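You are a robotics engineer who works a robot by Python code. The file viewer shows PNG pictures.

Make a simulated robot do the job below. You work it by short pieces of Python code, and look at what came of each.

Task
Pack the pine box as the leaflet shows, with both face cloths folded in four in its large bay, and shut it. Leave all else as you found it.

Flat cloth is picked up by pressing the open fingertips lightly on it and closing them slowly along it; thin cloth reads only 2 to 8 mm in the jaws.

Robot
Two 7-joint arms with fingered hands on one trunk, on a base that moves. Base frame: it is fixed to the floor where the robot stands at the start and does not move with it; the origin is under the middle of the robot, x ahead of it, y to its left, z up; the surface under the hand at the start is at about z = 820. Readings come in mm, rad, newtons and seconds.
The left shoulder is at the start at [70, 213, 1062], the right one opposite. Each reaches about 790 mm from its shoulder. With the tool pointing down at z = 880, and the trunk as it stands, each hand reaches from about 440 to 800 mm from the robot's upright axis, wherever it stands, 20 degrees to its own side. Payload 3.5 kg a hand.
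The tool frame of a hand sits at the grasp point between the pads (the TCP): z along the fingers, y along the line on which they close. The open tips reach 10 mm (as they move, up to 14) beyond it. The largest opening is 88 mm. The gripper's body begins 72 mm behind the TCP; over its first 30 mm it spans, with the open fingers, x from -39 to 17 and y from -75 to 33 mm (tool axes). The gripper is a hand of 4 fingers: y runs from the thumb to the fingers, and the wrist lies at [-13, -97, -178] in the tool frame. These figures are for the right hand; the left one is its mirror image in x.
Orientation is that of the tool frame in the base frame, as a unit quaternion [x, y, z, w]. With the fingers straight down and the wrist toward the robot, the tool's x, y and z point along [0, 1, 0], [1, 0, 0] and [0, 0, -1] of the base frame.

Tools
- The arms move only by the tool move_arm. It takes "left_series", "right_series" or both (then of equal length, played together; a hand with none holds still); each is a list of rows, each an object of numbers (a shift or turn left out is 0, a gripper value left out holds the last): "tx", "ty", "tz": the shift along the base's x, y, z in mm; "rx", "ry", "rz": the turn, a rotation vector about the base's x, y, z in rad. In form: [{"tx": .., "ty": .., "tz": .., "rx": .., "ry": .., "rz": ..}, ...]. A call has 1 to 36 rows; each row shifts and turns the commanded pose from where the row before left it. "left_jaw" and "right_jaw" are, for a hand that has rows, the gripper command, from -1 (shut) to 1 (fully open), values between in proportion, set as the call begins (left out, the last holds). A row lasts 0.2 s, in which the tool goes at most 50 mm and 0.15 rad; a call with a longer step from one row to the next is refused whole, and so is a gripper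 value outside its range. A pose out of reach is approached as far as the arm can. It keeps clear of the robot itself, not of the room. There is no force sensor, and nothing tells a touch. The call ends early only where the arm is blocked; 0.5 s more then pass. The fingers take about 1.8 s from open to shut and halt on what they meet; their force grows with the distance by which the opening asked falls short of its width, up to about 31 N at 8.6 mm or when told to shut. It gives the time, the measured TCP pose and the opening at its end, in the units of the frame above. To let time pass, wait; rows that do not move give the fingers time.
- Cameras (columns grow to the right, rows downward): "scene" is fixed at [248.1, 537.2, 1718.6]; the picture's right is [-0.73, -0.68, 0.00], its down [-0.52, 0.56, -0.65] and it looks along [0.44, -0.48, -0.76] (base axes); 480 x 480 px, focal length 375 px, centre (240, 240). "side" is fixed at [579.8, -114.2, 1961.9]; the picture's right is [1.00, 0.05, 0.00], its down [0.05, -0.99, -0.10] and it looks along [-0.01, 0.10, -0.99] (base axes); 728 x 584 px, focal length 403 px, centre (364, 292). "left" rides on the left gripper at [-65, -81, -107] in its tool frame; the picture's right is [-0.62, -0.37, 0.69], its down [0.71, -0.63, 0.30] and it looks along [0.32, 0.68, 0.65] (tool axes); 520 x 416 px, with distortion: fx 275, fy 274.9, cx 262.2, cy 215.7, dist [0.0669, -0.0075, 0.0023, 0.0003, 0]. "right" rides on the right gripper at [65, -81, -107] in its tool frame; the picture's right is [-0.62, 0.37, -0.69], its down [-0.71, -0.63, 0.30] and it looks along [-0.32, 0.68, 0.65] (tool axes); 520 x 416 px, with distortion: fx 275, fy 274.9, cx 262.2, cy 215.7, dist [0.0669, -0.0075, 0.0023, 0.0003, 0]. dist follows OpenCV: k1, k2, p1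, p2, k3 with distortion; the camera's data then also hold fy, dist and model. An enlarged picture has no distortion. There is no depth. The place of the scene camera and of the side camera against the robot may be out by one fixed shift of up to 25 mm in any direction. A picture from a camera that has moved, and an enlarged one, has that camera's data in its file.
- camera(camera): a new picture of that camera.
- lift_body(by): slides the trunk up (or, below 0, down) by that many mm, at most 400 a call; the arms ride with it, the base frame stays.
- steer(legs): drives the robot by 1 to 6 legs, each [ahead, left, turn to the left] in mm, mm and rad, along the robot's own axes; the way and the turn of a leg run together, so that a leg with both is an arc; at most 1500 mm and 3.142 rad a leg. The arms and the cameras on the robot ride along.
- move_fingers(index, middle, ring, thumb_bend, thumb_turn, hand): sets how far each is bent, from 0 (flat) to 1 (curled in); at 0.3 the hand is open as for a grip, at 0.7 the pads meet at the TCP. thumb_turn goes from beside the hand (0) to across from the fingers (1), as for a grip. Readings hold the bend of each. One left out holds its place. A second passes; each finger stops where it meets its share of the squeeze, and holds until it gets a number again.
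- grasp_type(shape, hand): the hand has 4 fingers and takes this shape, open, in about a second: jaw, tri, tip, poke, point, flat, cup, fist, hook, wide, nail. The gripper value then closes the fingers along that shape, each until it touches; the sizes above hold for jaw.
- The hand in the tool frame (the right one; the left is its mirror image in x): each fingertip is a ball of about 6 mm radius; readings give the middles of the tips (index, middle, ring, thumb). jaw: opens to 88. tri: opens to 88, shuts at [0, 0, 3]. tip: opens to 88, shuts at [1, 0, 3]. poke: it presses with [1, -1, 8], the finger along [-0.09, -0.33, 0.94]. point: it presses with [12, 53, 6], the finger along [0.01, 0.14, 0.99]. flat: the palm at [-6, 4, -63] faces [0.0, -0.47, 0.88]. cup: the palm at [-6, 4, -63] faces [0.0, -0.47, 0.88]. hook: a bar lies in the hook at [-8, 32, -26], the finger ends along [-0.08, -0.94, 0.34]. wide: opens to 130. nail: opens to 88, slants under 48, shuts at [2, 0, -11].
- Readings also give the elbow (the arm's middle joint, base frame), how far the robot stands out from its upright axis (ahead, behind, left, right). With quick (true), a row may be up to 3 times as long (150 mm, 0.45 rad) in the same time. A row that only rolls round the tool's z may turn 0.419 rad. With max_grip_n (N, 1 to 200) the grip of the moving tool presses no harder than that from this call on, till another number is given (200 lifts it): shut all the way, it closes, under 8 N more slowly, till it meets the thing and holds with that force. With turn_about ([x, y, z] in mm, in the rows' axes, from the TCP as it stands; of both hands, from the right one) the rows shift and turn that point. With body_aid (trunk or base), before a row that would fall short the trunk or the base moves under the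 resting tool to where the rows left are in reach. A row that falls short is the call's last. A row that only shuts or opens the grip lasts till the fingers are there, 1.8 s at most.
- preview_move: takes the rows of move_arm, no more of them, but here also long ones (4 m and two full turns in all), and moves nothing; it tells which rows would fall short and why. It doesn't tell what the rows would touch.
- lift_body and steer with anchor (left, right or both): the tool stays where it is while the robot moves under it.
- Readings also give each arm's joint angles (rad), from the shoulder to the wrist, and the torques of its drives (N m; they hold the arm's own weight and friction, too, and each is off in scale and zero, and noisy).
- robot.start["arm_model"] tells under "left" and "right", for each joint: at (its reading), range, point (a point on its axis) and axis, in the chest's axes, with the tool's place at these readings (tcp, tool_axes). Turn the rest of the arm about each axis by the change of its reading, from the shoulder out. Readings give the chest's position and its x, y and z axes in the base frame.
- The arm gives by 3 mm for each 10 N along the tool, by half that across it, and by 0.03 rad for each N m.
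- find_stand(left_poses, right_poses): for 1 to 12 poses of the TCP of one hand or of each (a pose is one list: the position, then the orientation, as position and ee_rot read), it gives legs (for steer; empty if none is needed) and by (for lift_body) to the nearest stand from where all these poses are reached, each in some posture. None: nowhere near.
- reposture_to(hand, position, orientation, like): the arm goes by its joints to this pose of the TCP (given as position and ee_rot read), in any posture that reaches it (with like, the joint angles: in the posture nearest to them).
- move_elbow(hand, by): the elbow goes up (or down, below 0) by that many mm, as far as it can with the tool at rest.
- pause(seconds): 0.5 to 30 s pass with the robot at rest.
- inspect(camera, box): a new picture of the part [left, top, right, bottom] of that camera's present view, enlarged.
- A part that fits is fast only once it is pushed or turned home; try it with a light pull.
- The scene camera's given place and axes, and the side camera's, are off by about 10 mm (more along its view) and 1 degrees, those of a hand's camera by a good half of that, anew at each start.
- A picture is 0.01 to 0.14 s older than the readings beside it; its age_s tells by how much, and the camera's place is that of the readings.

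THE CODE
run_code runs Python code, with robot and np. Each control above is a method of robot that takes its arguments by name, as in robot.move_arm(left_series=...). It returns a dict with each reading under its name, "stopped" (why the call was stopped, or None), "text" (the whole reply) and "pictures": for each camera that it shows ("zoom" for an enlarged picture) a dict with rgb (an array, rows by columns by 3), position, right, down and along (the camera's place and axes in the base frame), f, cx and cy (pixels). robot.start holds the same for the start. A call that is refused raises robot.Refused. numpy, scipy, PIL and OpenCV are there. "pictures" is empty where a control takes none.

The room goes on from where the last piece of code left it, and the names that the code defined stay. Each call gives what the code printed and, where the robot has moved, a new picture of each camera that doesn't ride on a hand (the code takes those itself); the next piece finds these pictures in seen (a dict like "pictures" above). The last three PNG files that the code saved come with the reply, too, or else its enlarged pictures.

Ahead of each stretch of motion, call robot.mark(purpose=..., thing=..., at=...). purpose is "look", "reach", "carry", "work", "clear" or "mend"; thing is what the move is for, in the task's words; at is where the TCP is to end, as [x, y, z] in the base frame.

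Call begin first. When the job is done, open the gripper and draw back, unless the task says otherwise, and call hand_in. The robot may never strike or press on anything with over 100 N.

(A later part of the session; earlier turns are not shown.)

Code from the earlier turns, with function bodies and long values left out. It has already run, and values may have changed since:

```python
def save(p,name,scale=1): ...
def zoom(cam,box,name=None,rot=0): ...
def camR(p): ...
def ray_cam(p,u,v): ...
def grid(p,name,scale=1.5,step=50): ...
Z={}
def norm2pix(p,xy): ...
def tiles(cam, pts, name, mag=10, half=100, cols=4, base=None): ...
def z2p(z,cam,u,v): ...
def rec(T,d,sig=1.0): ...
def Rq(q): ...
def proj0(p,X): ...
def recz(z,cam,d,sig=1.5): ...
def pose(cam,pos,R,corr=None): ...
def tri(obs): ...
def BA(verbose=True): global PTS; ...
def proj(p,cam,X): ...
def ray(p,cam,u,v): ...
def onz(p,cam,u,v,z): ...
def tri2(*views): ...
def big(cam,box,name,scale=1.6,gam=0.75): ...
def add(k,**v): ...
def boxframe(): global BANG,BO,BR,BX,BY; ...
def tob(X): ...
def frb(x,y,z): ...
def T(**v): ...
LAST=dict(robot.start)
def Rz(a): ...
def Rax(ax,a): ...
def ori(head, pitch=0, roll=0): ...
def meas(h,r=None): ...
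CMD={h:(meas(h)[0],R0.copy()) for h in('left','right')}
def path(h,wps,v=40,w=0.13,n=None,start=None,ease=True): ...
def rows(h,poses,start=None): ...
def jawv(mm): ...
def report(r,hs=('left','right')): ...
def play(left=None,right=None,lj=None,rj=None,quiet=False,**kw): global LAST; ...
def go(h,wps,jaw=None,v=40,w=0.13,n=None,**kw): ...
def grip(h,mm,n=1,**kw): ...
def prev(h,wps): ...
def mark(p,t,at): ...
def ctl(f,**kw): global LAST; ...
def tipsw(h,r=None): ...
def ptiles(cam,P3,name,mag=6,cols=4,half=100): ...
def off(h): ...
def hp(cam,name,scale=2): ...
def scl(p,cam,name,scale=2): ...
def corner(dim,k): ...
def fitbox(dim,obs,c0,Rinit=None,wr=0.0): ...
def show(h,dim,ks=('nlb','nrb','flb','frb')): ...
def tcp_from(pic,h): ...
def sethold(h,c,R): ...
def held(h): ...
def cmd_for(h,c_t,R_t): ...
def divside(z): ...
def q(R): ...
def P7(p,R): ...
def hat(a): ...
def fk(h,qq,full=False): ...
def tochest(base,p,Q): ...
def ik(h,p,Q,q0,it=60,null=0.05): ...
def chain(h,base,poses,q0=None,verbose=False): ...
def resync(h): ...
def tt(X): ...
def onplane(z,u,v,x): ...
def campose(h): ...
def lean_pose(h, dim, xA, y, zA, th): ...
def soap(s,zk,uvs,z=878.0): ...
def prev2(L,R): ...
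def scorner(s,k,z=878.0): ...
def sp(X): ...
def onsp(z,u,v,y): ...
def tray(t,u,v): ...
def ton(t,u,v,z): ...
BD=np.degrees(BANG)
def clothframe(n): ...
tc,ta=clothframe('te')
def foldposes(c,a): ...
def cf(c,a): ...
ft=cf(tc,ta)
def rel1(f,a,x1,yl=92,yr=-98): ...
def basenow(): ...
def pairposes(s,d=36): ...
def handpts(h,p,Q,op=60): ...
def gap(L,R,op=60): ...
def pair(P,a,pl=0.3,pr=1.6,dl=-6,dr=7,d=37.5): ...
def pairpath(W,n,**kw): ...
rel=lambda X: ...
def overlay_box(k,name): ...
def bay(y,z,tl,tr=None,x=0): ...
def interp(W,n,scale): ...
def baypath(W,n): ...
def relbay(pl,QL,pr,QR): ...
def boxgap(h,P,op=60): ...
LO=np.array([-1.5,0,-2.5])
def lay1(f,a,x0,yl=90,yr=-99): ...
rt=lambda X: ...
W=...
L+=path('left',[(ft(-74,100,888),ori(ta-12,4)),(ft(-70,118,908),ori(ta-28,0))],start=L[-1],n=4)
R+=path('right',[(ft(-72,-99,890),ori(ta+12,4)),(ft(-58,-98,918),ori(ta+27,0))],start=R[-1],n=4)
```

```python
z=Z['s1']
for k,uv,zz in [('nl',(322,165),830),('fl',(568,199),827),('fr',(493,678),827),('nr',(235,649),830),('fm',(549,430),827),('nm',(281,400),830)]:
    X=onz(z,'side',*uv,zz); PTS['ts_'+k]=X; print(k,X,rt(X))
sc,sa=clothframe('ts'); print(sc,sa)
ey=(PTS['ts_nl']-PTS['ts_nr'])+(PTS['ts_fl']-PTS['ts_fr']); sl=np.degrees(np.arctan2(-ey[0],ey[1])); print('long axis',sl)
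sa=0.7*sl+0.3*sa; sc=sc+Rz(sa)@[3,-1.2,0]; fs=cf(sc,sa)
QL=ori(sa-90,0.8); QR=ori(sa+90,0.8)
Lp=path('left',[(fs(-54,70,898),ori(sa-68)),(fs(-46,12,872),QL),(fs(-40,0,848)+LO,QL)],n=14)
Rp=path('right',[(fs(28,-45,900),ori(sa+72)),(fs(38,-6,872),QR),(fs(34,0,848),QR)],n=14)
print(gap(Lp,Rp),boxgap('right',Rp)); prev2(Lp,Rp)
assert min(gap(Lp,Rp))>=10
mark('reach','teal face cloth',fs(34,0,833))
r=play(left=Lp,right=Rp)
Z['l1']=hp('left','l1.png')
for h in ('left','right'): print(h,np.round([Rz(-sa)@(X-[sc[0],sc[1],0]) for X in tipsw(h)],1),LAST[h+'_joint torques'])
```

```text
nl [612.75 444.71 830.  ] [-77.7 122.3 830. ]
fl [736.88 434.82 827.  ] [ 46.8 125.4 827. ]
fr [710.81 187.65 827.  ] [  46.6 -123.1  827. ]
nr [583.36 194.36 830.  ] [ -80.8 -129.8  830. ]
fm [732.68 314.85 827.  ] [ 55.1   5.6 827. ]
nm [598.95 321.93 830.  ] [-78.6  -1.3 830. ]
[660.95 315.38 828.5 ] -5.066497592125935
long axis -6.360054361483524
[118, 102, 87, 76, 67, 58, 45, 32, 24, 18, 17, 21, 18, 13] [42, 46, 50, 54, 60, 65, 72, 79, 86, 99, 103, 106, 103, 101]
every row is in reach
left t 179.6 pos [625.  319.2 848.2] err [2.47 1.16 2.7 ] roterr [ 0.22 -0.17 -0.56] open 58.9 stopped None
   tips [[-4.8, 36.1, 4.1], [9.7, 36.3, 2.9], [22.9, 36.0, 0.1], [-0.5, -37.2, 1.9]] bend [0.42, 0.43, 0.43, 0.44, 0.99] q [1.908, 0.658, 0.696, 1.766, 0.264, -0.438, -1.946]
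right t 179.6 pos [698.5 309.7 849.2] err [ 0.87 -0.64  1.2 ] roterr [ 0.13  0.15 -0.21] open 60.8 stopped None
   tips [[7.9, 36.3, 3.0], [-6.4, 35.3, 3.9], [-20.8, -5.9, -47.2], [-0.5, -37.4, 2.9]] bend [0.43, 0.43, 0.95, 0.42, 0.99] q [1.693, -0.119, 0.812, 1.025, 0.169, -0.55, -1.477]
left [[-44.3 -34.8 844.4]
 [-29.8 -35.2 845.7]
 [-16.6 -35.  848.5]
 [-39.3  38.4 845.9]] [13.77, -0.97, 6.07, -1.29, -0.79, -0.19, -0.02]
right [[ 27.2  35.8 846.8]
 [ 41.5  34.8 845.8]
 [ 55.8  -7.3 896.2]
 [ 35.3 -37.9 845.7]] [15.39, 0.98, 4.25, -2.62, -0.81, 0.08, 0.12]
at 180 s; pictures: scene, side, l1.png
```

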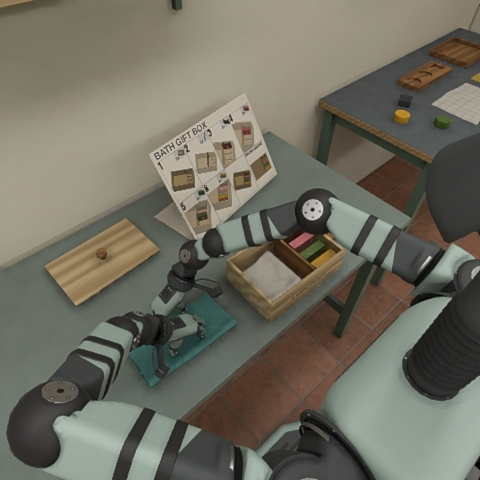

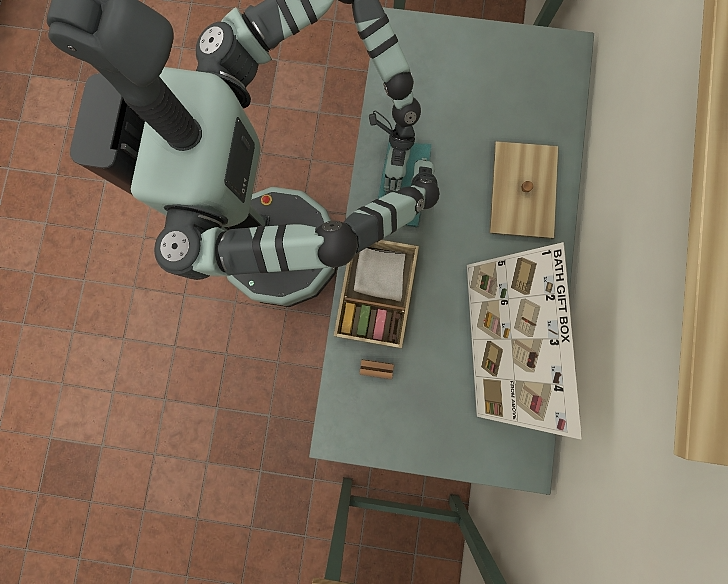

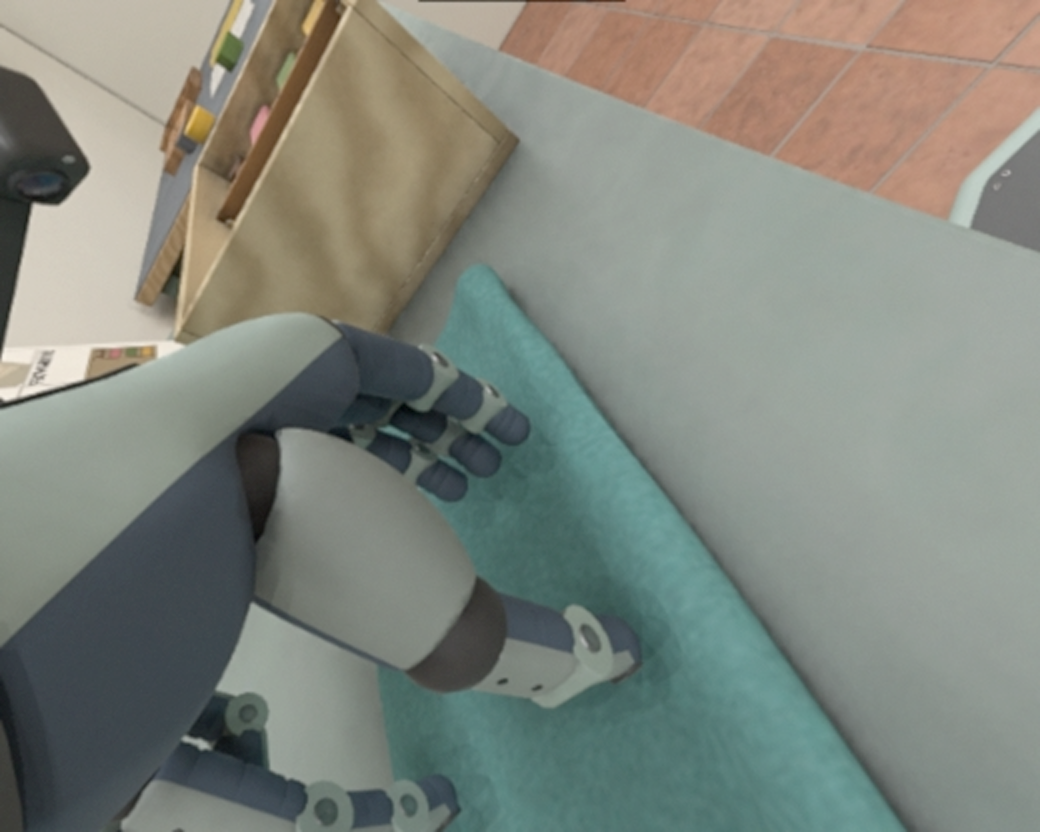

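```python
QL=ori(sa-90,1.0); QR=ori(sa+90,0.6)
t0={h:np.array(LAST[h+'_joint torques']) for h in ('left','right')}
r=play(left=[(fs(-40,-1,z)+LO,QL) for z in (841,835.5,832.2)],right=[(fs(34,0.5,z),QR) for z in (841,835.5,832)])
d={h:np.array(LAST[h+'_joint torques'])-t0[h] for h in t0}; print(d)
if d['left'][0]<-1.1 and d['right'][0]<-1.1:
    mark('work','teal face cloth',fs(34,4,831))
    Lp=[(fs(-40,-1-4.0*(i+1)/11,831.3)+LO,QL) for i in range(11)]
    Rp=[(fs(34,0.5+4.0*(i+1)/11,830.8),QR) for i in range(11)]
    r=play(left=Lp,right=Rp,lj=0,rj=0,max_grip_n=7)
Z['l1']=hp('left','l1.png')
Z['c1']=big('scene',[110,255,240,385],'c1.png',1.6)
for h in ('left','right'): print(h,np.round([Rz(-sa)@(X-[sc[0],sc[1],0]) for X in tipsw(h)],1),LAST[h+'_joint torques'])
```

```text
left t 180.7 pos [624.2 318.5 833.2] err [1.78 1.45 3.5 ] roterr [-0.16 -0.16 -0.56] open 58.7 stopped None
   tips [[-4.8, 36.1, 4.1], [9.7, 36.3, 2.9], [22.9, 36.0, 0.1], [-0.5, -37.2, 1.9]] bend [0.43, 0.43, 0.43, 0.44, 0.99] q [1.862, 0.648, 0.691, 1.737, 0.23, -0.433, -1.962]
right t 180.7 pos [697.3 312.6 834.4] err [-0.38  1.76  2.4 ] roterr [ 0.19 -0.21 -0.22] open 60.8 stopped None
   tips [[7.5, 36.2, 2.5], [-8.4, 35.0, 3.2], [-20.8, -5.9, -47.2], [-0.5, -37.4, 2.9]] bend [0.43, 0.43, 0.95, 0.42, 0.99] q [1.653, -0.134, 0.796, 0.986, 0.154, -0.55, -1.487]
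{'left': array([-3.24, -0.5 , -1.94,  0.11,  0.64,  0.26, -0.07]), 'right': array([-2.76, -0.37, -1.74,  0.61,  0.48,  0.1 , -0.08])}
left t 183.4 pos [624.4 314.8 834.4] err [2.39 1.73 5.6 ] roterr [-0.29 -0.5  -0.56] open 0.3 stopped None
   tips [[-5.9, 3.6, 4.0], [10.1, 4.2, 4.4], [22.8, 1.0, 0.9], [1.2, -18.1, 3.1]] bend [0.68, 0.7, 0.71, 0.68, 1.0] q [1.861, 0.635, 0.696, 1.735, 0.229, -0.426, -1.951]
right t 183.4 pos [698.8 316.5 833.5] err [0.71 1.68 2.7 ] roterr [ 0.3  -0.33 -0.22] open 4.2 stopped None
   tips [[7.8, 3.4, 4.4], [-7.2, 5.7, 3.6], [-20.8, -5.9, -47.2], [-0.9, -19.1, 3.0]] bend [0.69, 0.7, 0.95, 0.62, 1.0] q [1.649, -0.147, 0.794, 0.972, 0.154, -0.55, -1.482]
left [[-45.2  -6.8 830.4]
 [-29.2  -7.6 830.2]
 [-16.5  -4.4 833.7]
 [-37.9  14.8 830.9]] [10.1, -1.77, 2.44, -1.02, 0.49, 0.19, -0.01]
right [[ 26.8   9.7 829.1]
 [ 41.8  12.  830. ]
 [ 55.1  -0.5 880.7]
 [ 35.4 -12.8 830.2]] [11.32, 0.5, 1.48, -1.0, 0.34, 0.1, -0.01]
at 184 s; pictures: scene, side, l1.png, c1.png
```

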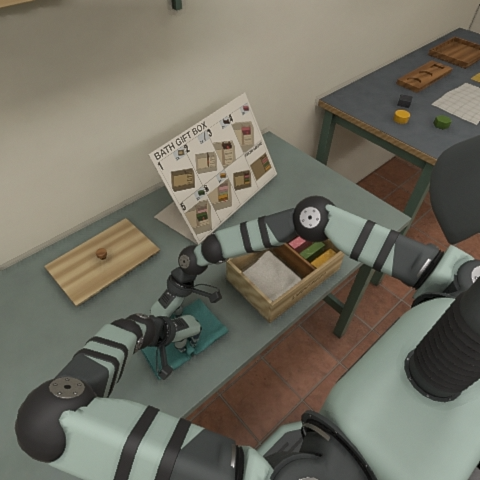

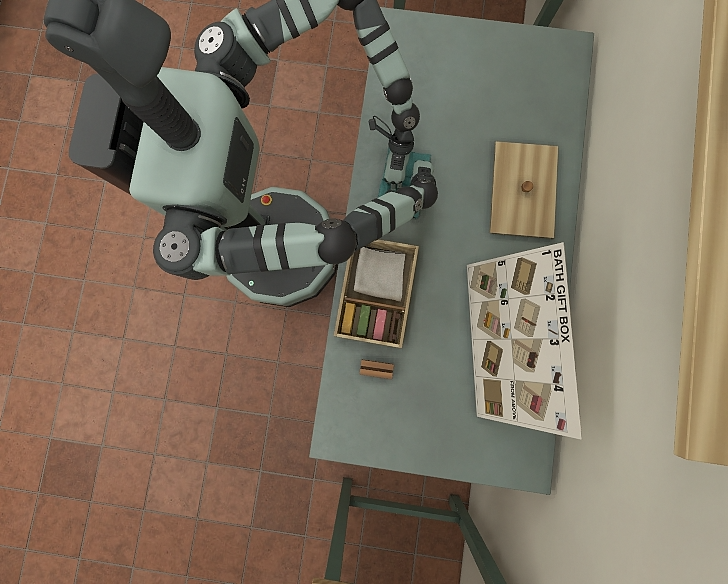

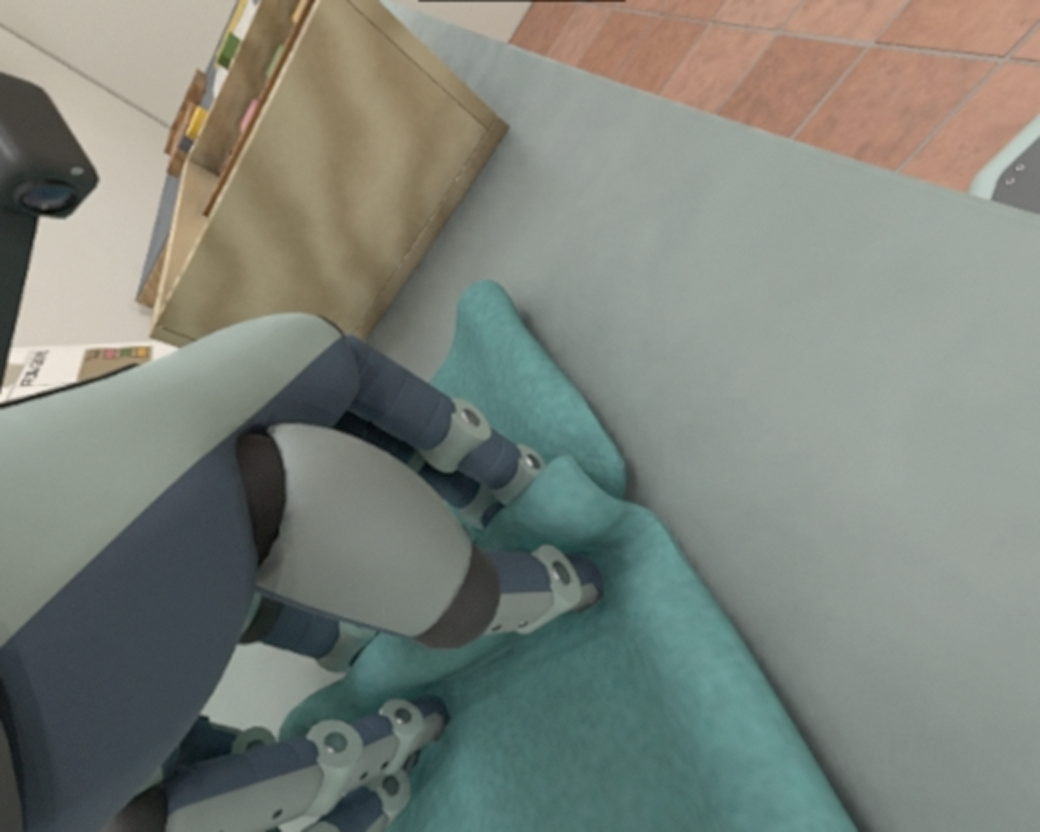

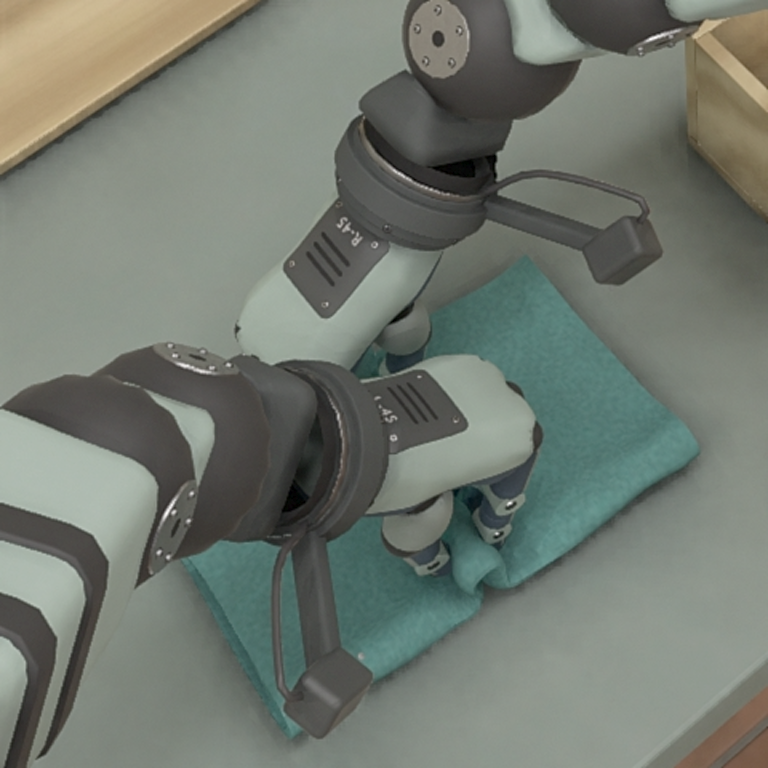

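```python
def pairT(P,a,tl=0,tr=0):
    l,r_=pair(P,a,pl=1.0-tl,pr=0.6+tr,dl=-7,dr=6.5,d=37); return (l[0]+LO,l[1]),r_
def pathT(W,n):
    # W rows: x,y,z (base), heading, tl, tr
    W=np.array(W,float); c=np.maximum(np.linalg.norm(np.diff(W[:,:3],axis=0),axis=1)/20,np.abs(np.diff(W[:,3:],axis=0)).max(1)/6); s=np.r_[0,np.cumsum(c)]
    wt=np.ones(n); wt[0]=0.5; wt[1]=0.8; wt[-1]=0.45; ts=np.cumsum(wt)/wt.sum()*s[-1]
    I=np.array([[np.interp(t,s,W[:,k]) for k in range(6)] for t in ts]); P=[pairT(w[:3],*w[3:]) for w in I]
    return [p[0] for p in P],[p[1] for p in P]
W=[(*fs(-3,0,832),sa,0,0),(*fs(-3,0,915),sa,0,0),(*fs(-6,-15,950),sa,1,1),(*frb(2,235,972),BD,6,6),(*frb(0,178,972),BD,12,12),(*frb(0,135,955),BD,12,12),(*frb(0,95,932),BD,10,10)]
L,R=pathT(W,19); print(gap(L,R,10),boxgap('right',R,10)); prev2(L,R)
mark('carry','teal face cloth',R[-1][0])
r=play(left=L,right=R)
Z['l1']=hp('left','l1.png'); Z['r1']=hp('right','r1.png')
Z['c1']=big('scene',[200,195,330,325],'c1.png',1.6)
```

```text
[10, 10, 10, 10, 10, 10, 10, 10, 10, 10, 10, 10, 10, 10, 10, 10, 10, 10, 10] [105, 112, 122, 133, 145, 152, 144, 127, 110, 95, 82, 67, 54, 46, 39, 31, 22, 13, 8]
every row is in reach
left t 188.0 pos [574.1  76.2 931. ] err [ 1.57 -1.94  1.5 ] roterr [ 0.17 -0.38 -0.48] open 0.0 stopped None
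   tips [[-4.3, 3.7, 4.4], [8.8, 2.5, 4.7], [24.1, 0.1, 1.1], [1.3, -15.0, 4.0]] bend [0.7, 0.71, 0.71, 0.69, 1.0] q [2.026, -0.045, 1.011, 1.573, 0.459, -0.38, -1.335]
right t 188.0 pos [648.3  81.2 930.2] err [-0.79 -1.89 -1.8 ] roterr [ 0.33  0.17 -0.44] open 2.1 stopped None
   tips [[7.0, 2.9, 3.7], [-6.8, 3.5, 3.9], [-20.9, -3.2, -54.7], [-0.5, -16.5, 3.4]] bend [0.69, 0.71, 1.0, 0.62, 1.0] q [2.014, 0.661, 0.7, 1.651, 0.094, -0.648, -1.756]
at 188 s; pictures: scene, side, l1.png, r1.png, c1.png
```

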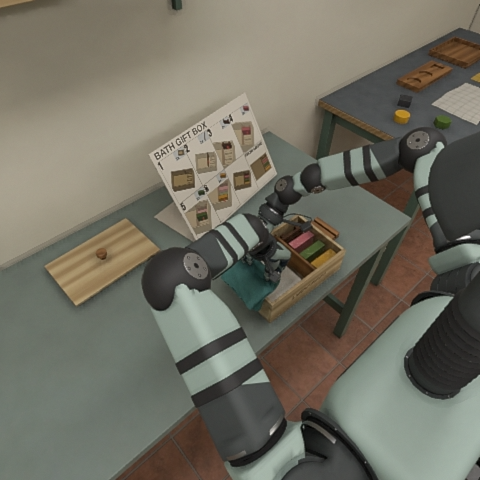

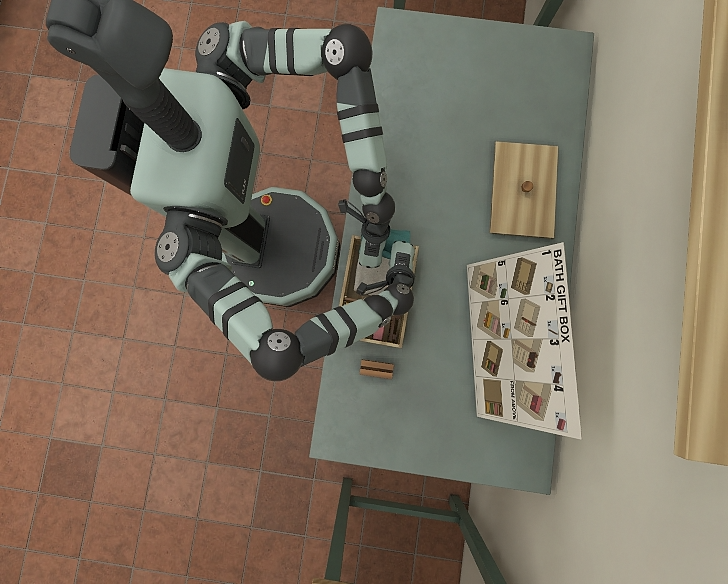

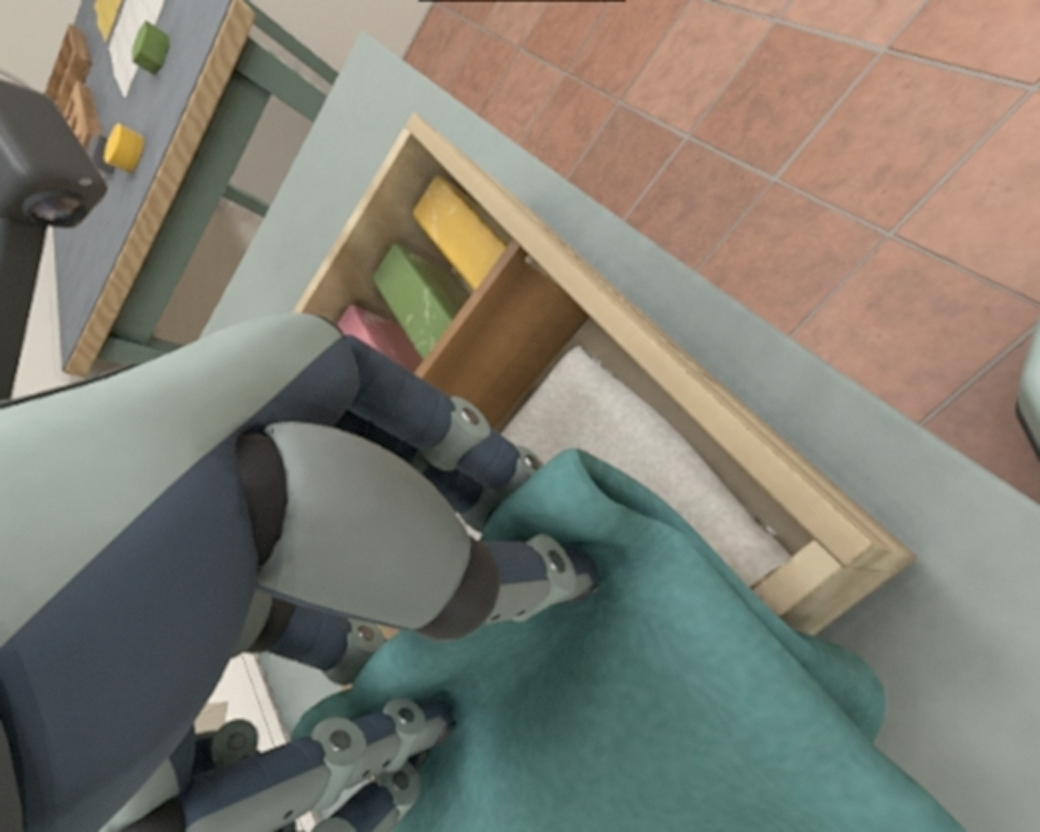

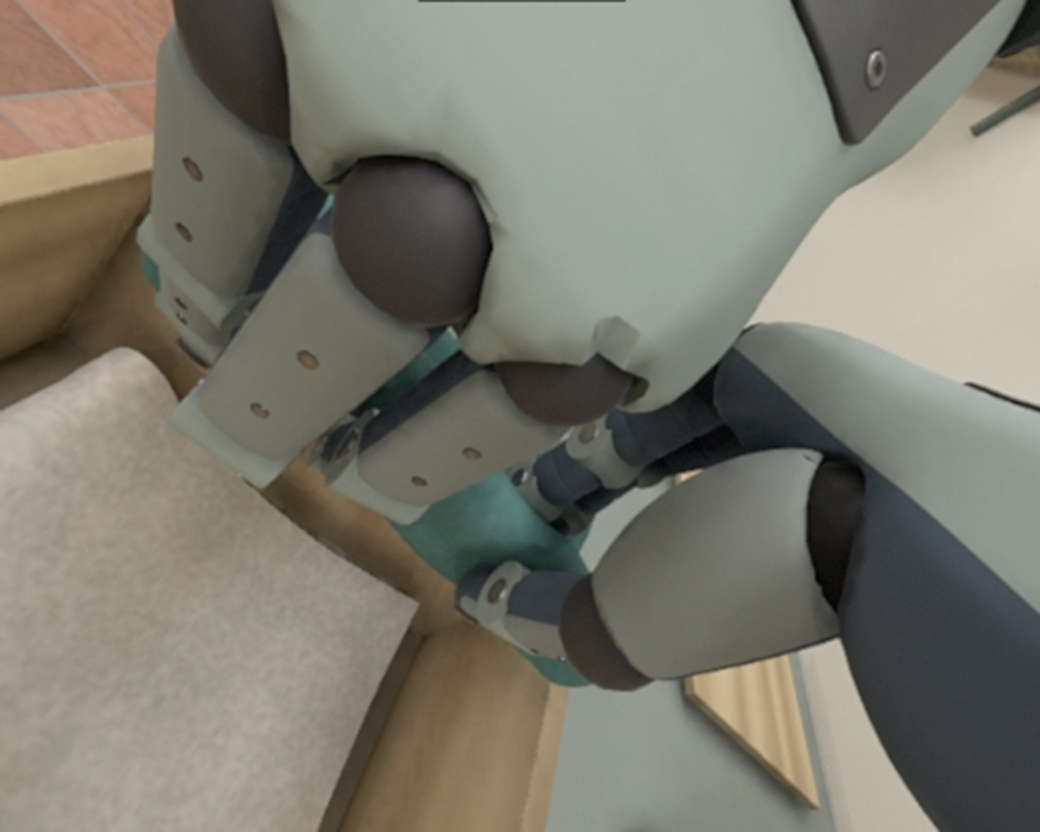

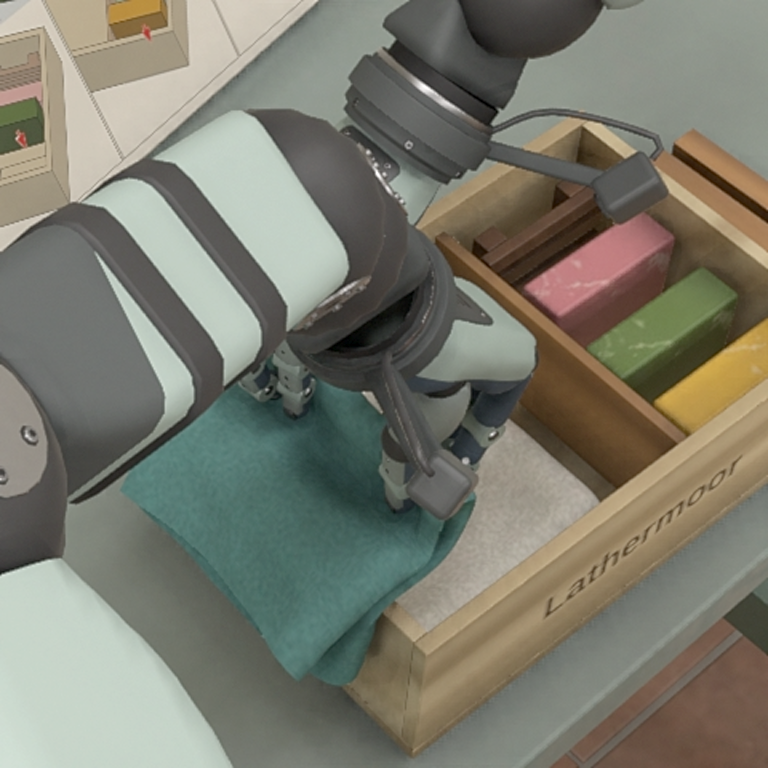

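```python
W=[(*frb(0,95,932),BD,10,10),(*frb(0,55,914),BD,5,7),(*frb(0,32,898),BD,1,5),(*frb(0,21,884),BD,-2,4)]
L,R=pathT(W,8); print(gap(L,R,10))
mark('carry','teal face cloth',R[-1][0])
r=play(left=L,right=R)
Z['l1']=hp('left','l1.png'); Z['r1']=hp('right','r1.png')
Z['s1']=big('side',[335,228,425,310],'s1.png',1.3)
print([tob(meas(h)[0]) for h in ('left','right')])
```

```text
[10, 10, 10, 10, 10, 10, 11, 12]
left t 191.2 pos [566.9   5.  885. ] err [2.84 0.38 3.5 ] roterr [ 0.1  -0.54 -0.53] open 0.0 stopped None
   tips [[-5.2, 3.5, 4.3], [10.5, 3.1, 3.5], [24.1, 0.1, 1.1], [0.9, -14.5, 2.8]] bend [0.7, 0.7, 0.71, 0.68, 1.0] q [1.805, -0.126, 1.014, 1.419, 0.297, -0.251, -1.401]
right t 191.2 pos [641.3  12.4 884.8] err [0.68 2.83 0.8 ] roterr [ 0.22 -0.08 -0.44] open 2.0 stopped None
   tips [[7.0, 2.9, 3.7], [-7.2, 3.0, 3.1], [-20.9, -3.2, -54.7], [-0.5, -16.5, 3.4]] bend [0.69, 0.71, 1.0, 0.62, 1.0] q [2.012, 0.688, 0.553, 1.593, 0.106, -0.686, -1.888]
[array([-35.72,  14.53, 885.  ]), array([ 37.35,  30.39, 884.8 ])]
at 191 s; pictures: scene, side, l1.png, r1.png, s1.png
```

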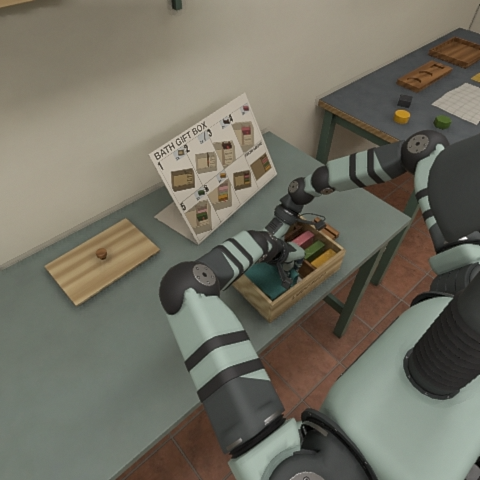

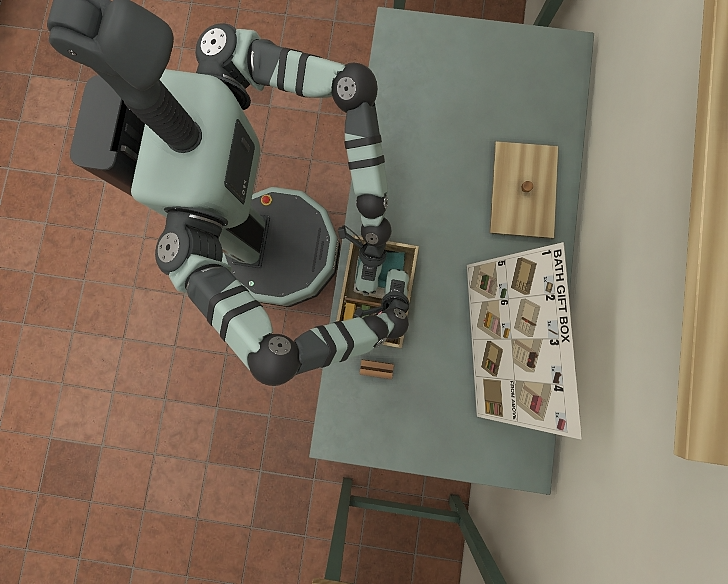

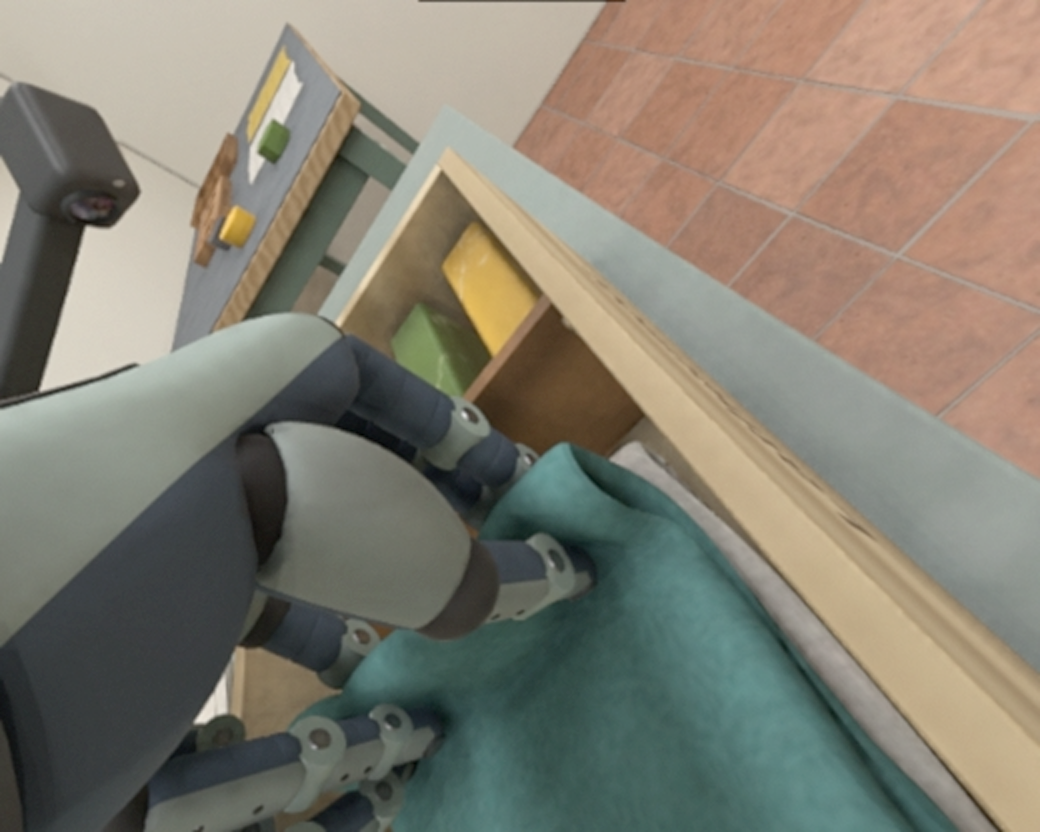

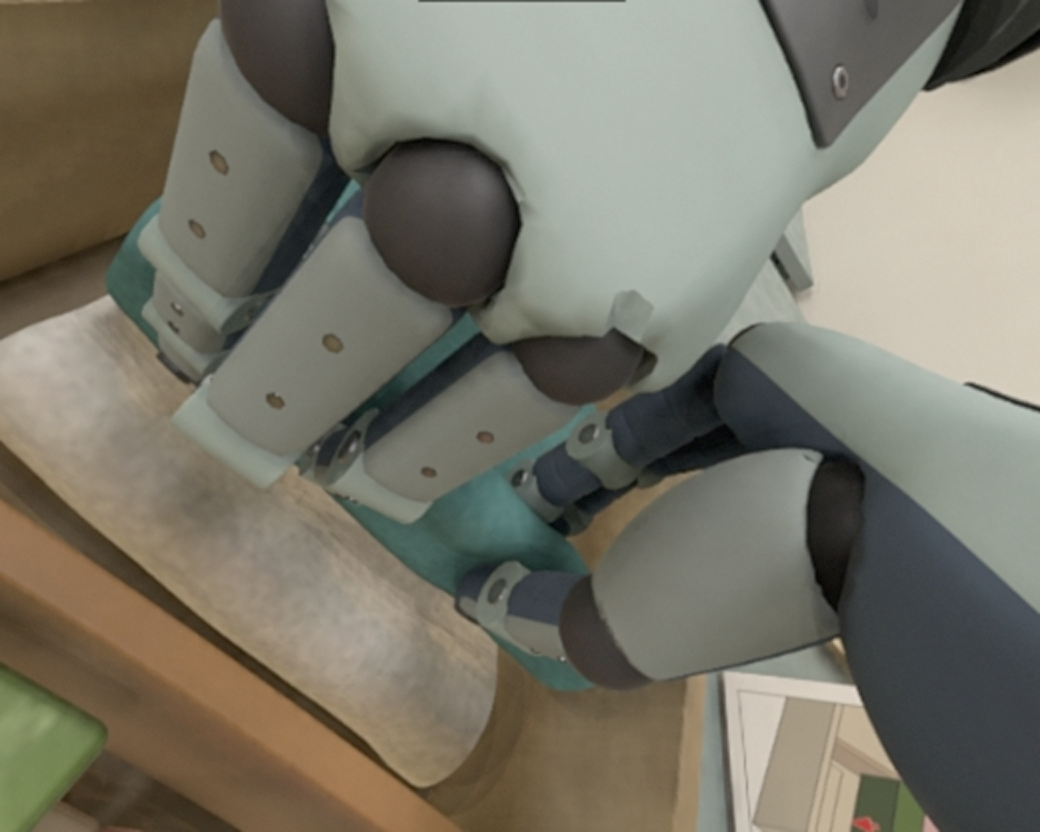

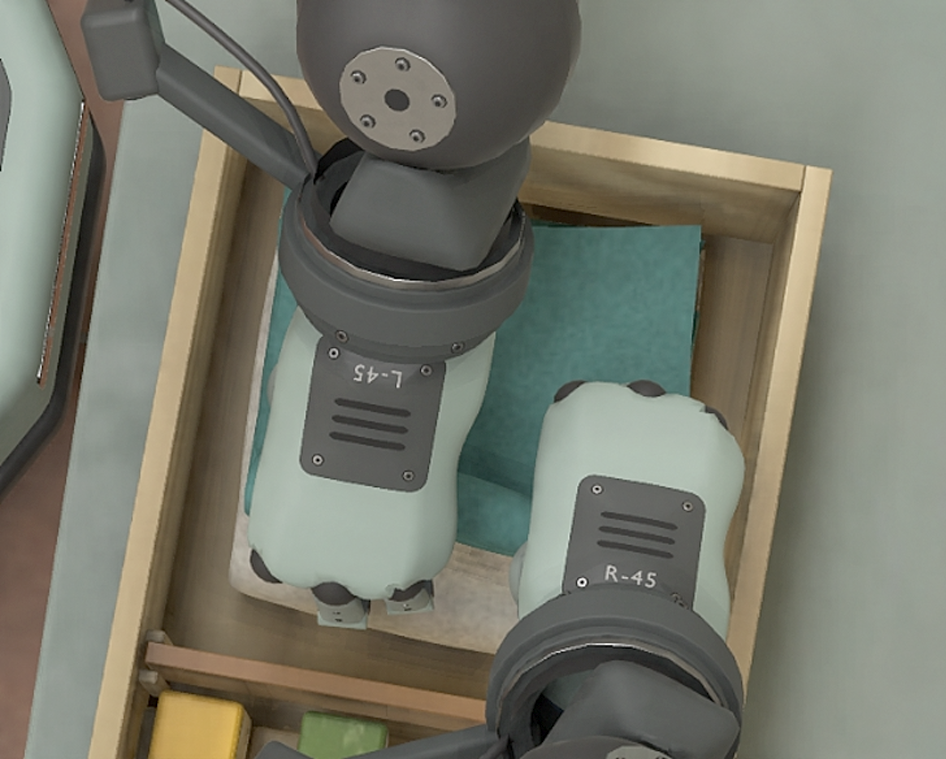

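```python
K=np.array([1008.5,311.8,0]); print(basenow())
res=[]
for h in ('right','left'):
  for hp_ in ((0,20,40) if h=='right' else (-20,-40,-60)):
    for (x,y,hd) in [(230,235,-5),(270,235,-5),(270,280,-5),(240,280,5),(270,200,-5),(270,235,8),(270,160,-15),(270,235,-25)]:
      for zz in (1161,):
        P=[(K+[-150,-60,950],ori(hp_)),(K+[0,0,890],ori(hp_)),(K+[0,0,841],ori(hp_)),(K+[0,0,900],ori(hp_)),(np.array([800,270,950.]),ori(hp_-2)),(BO+[0,0,950],ori(hp_-5)),(BO+[0,0,925],ori(hp_-5)),(BO+[0,0,1000],ori(hp_-5))]
        a=chain(h,(x,y,hd,zz),P)
        res.append((round(min(m for e,m,j in a),2),round(max(e for e,m,j in a)),h,hp_,(x,y,hd,zz),' '.join('%.2f(%d)'%(m,j+1) for e,m,j in a)))
res.sort(key=lambda r:(r[1]>1,-r[0]))
for r in res[:14]: print(r)
```

```text
(157.9, 234.7, np.float64(-4.984732817638162), 1159.5)
(np.float64(0.37), 0, 'left', -60, (270, 235, -25, 1161), '0.69(4) 0.45(4) 0.37(4) 0.49(4) 0.44(4) 0.48(4) 0.48(2) 0.47(4)')
(np.float64(0.31), 0, 'left', -40, (270, 160, -15, 1161), '0.69(4) 0.41(4) 0.32(4) 0.44(4) 0.43(4) 0.33(2) 0.31(2) 0.34(4)')
(np.float64(0.27), 0, 'left', -40, (270, 235, -25, 1161), '0.58(4) 0.67(4) 0.60(4) 0.69(4) 0.33(4) 0.29(2) 0.27(2) 0.33(2)')
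(np.float64(0.1), 0, 'left', -20, (270, 160, -15, 1161), '0.61(4) 0.58(4) 0.51(4) 0.60(4) 0.35(4) 0.14(2) 0.10(2) 0.21(2)')
(np.float64(0.08), 0, 'left', -20, (270, 235, -25, 1161), '0.53(4) 0.79(4) 0.73(4) 0.80(4) 0.27(4) 0.10(2) 0.08(2) 0.15(2)')
(np.float64(0.03), 58, 'left', -20, (270, 200, -5, 1161), '0.71(5) 0.20(4) 0.08(4) 0.24(4) 0.54(4) 0.03(2) 0.03(2) 0.03(2)')
(np.float64(0.02), 118, 'left', -20, (270, 235, -5, 1161), '0.69(5) 0.14(4) 0.02(4) 0.20(4) 0.58(4) 0.03(2) 0.03(2) 0.03(2)')
(np.float64(0.0), 70, 'right', 40, (240, 280, 5, 1161), '0.79(2) 0.00(4) 0.00(4) 0.00(4) 0.70(2) 0.06(4) 0.08(4) 0.06(4)')
(np.float64(-0.01), 166, 'right', 0, (240, 280, 5, 1161), '0.57(2) -0.01(4) -0.01(4) -0.01(4) 0.48(2) 0.03(4) 0.03(4) 0.03(4)')
(np.float64(-0.04), 168, 'right', 20, (230, 235, -5, 1161), '0.33(2) -0.04(4) -0.04(4) -0.04(4) 0.34(2) 0.03(4) 0.03(4) 0.03(4)')
(np.float64(-0.04), 72, 'right', 20, (240, 280, 5, 1161), '0.72(2) -0.04(4) -0.04(4) -0.04(4) 0.60(2) 0.03(4) 0.03(4) 0.03(4)')
(np.float64(-0.04), 140, 'right', 40, (230, 235, -5, 1161), '0.38(2) -0.04(4) -0.04(4) -0.04(4) 0.41(2) 0.11(4) 0.13(4) 0.11(4)')
(np.float64(-0.05), 343, 'right', 0, (270, 200, -5, 1161), '0.15(2) -0.05(4) -0.05(4) -0.05(4) 0.12(2) 0.03(4) 0.03(4) 0.03(4)')
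(np.float64(-0.05), 128, 'right', 40, (270, 235, 8, 1161), '0.80(2) -0.05(4) -0.05(4) -0.05(4) 0.66(4) 0.03(4) 0.03(4) 0.03(4)')
at 191 s; pictures: none, as the robot has not moved
```

```python
print(LAST['stands out'])
res=[]
for hp_ in (-35,-50):
  for x in (220,245):
    for y in (150,190,230):
      for hd in (-12,-20,-28):
        for zz in (1161,):
            P=[(K+[-150,-60,950],ori(hp_)),(K+[0,0,841],ori(hp_)),(np.array([800,270,950.]),ori(hp_-2)),(BO+[0,0,950],ori(hp_-5)),(BO+[0,0,925],ori(hp_-5)),(BO+[0,0,1000],ori(hp_-5))]
            a=chain('left',(x,y,hd,zz),P)
            res.append((round(min(m for e,m,j in a),2),round(max(e for e,m,j in a)),hp_,(x,y,hd,zz),' '.join('%.2f(%d)'%(m,j+1) for e,m,j in a)))
res.sort(key=lambda r:(r[1]>1,-r[0]))
for r in res[:14]: print(r)
```

```text
[556.0, 265.0, 271.0, 467.0]
(np.float64(0.34), 0, -50, (245, 230, -28, 1161), '0.70(4) 0.34(4) 0.45(4) 0.46(4) 0.47(4) 0.45(4)')
(np.float64(0.32), 0, -35, (245, 190, -28, 1161), '0.60(5) 0.50(4) 0.36(4) 0.32(4) 0.34(4) 0.32(4)')
(np.float64(0.32), 0, -35, (245, 230, -28, 1161), '0.63(4) 0.51(4) 0.37(4) 0.34(2) 0.32(2) 0.39(2)')
(np.float64(0.29), 0, -50, (245, 190, -28, 1161), '0.67(5) 0.31(4) 0.45(4) 0.30(4) 0.31(4) 0.29(4)')
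(np.float64(0.28), 0, -35, (245, 190, -20, 1161), '0.72(4) 0.28(4) 0.46(4) 0.33(2) 0.31(2) 0.38(2)')
(np.float64(0.26), 0, -35, (220, 230, -28, 1161), '0.69(5) 0.26(4) 0.48(4) 0.40(2) 0.38(2) 0.44(2)')
(np.float64(0.26), 0, -35, (245, 150, -20, 1161), '0.70(4) 0.26(4) 0.46(4) 0.29(4) 0.31(4) 0.29(4)')
(np.float64(0.25), 0, -35, (220, 190, -28, 1161), '0.66(5) 0.25(4) 0.47(4) 0.37(4) 0.38(4) 0.36(4)')
(np.float64(0.23), 0, -35, (245, 230, -20, 1161), '0.75(4) 0.27(4) 0.48(4) 0.24(2) 0.23(2) 0.28(2)')
(np.float64(0.2), 0, -35, (220, 150, -28, 1161), '0.60(5) 0.20(4) 0.45(5) 0.22(4) 0.23(4) 0.21(4)')
(np.float64(0.16), 0, -35, (245, 150, -28, 1161), '0.54(5) 0.47(4) 0.38(4) 0.17(4) 0.18(4) 0.16(4)')
(np.float64(0.15), 0, -50, (245, 150, -28, 1161), '0.59(5) 0.25(4) 0.45(5) 0.15(4) 0.17(4) 0.15(4)')
(np.float64(0.0), 0, -50, (245, 230, -20, 1161), '0.82(4) 0.00(4) 0.54(4) 0.39(2) 0.38(2) 0.41(2)')
(np.float64(-0.01), 0, -50, (245, 190, -20, 1161), '0.79(4) -0.01(4) 0.53(4) 0.43(4) 0.44(4) 0.42(4)')
at 191 s; pictures: none, as the robot has not moved
```

```python
(pl,QL),(pr,QR)=CMD['left'],CMD['right']
Lw=[(0,0),(0,0),(0,1),(0,3),(0,8),(0,18),(0,35),(6,58),(24,80),(58,95),(100,102),(140,104),(160,104)]
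Rw=[(-1,0),(-3,0),(-5,1),(-7,3),(-8,8),(-8,18),(-8,35),(-9,58),(-20,82),(-48,100),(-88,110),(-125,115),(-142,116)]
L=[(pl+BY*y+[0,0,z]+BX*max(0,y-24)*0.35,QL) for y,z in Lw]; R=[(pr+BY*y+[0,0,z],QR) for y,z in Rw]
print(gap(L,R,40))
mark('clear','teal face cloth',R[-1][0])
r=play(left=L,right=R,lj=36,rj=42)
Z['l1']=hp('left','l1.png'); Z['r1']=hp('right','r1.png')
Z['s1']=big('side',[330,228,425,352],'s1.png',1.3)
```

```text
[12, 14, 15, 15, 14, 14, 14, 14, 15, 5, 72, 149, 186]
left t 194.1 pos [630.6 161.3 989.6] err [0.95 3.17 4.1 ] roterr [-0.13 -0.52 -0.41] open 35.7 stopped None
   tips [[-4.2, 23.6, 3.0], [9.9, 24.1, 4.1], [22.6, 23.7, 0.0], [0.9, -24.8, 2.3]] bend [0.54, 0.53, 0.54, 0.54, 1.0] q [2.082, 0.346, 0.967, 1.669, 0.325, -0.525, -1.522]
right t 194.1 pos [ 624.1 -127.1  998.9] err [-0.28  4.4  -1.1 ] roterr [ 0.34  0.03 -0.32] open 42.3 stopped None
   tips [[6.9, 26.6, 3.0], [-6.7, 27.5, 3.0], [-21.8, -6.7, -47.3], [-0.5, -27.8, 3.6]] bend [0.51, 0.51, 0.95, 0.51, 1.0] q [2.379, 0.836, 0.311, 1.435, 0.257, -1.14, -2.058]
at 194 s; pictures: scene, side, l1.png, r1.png, s1.png
```

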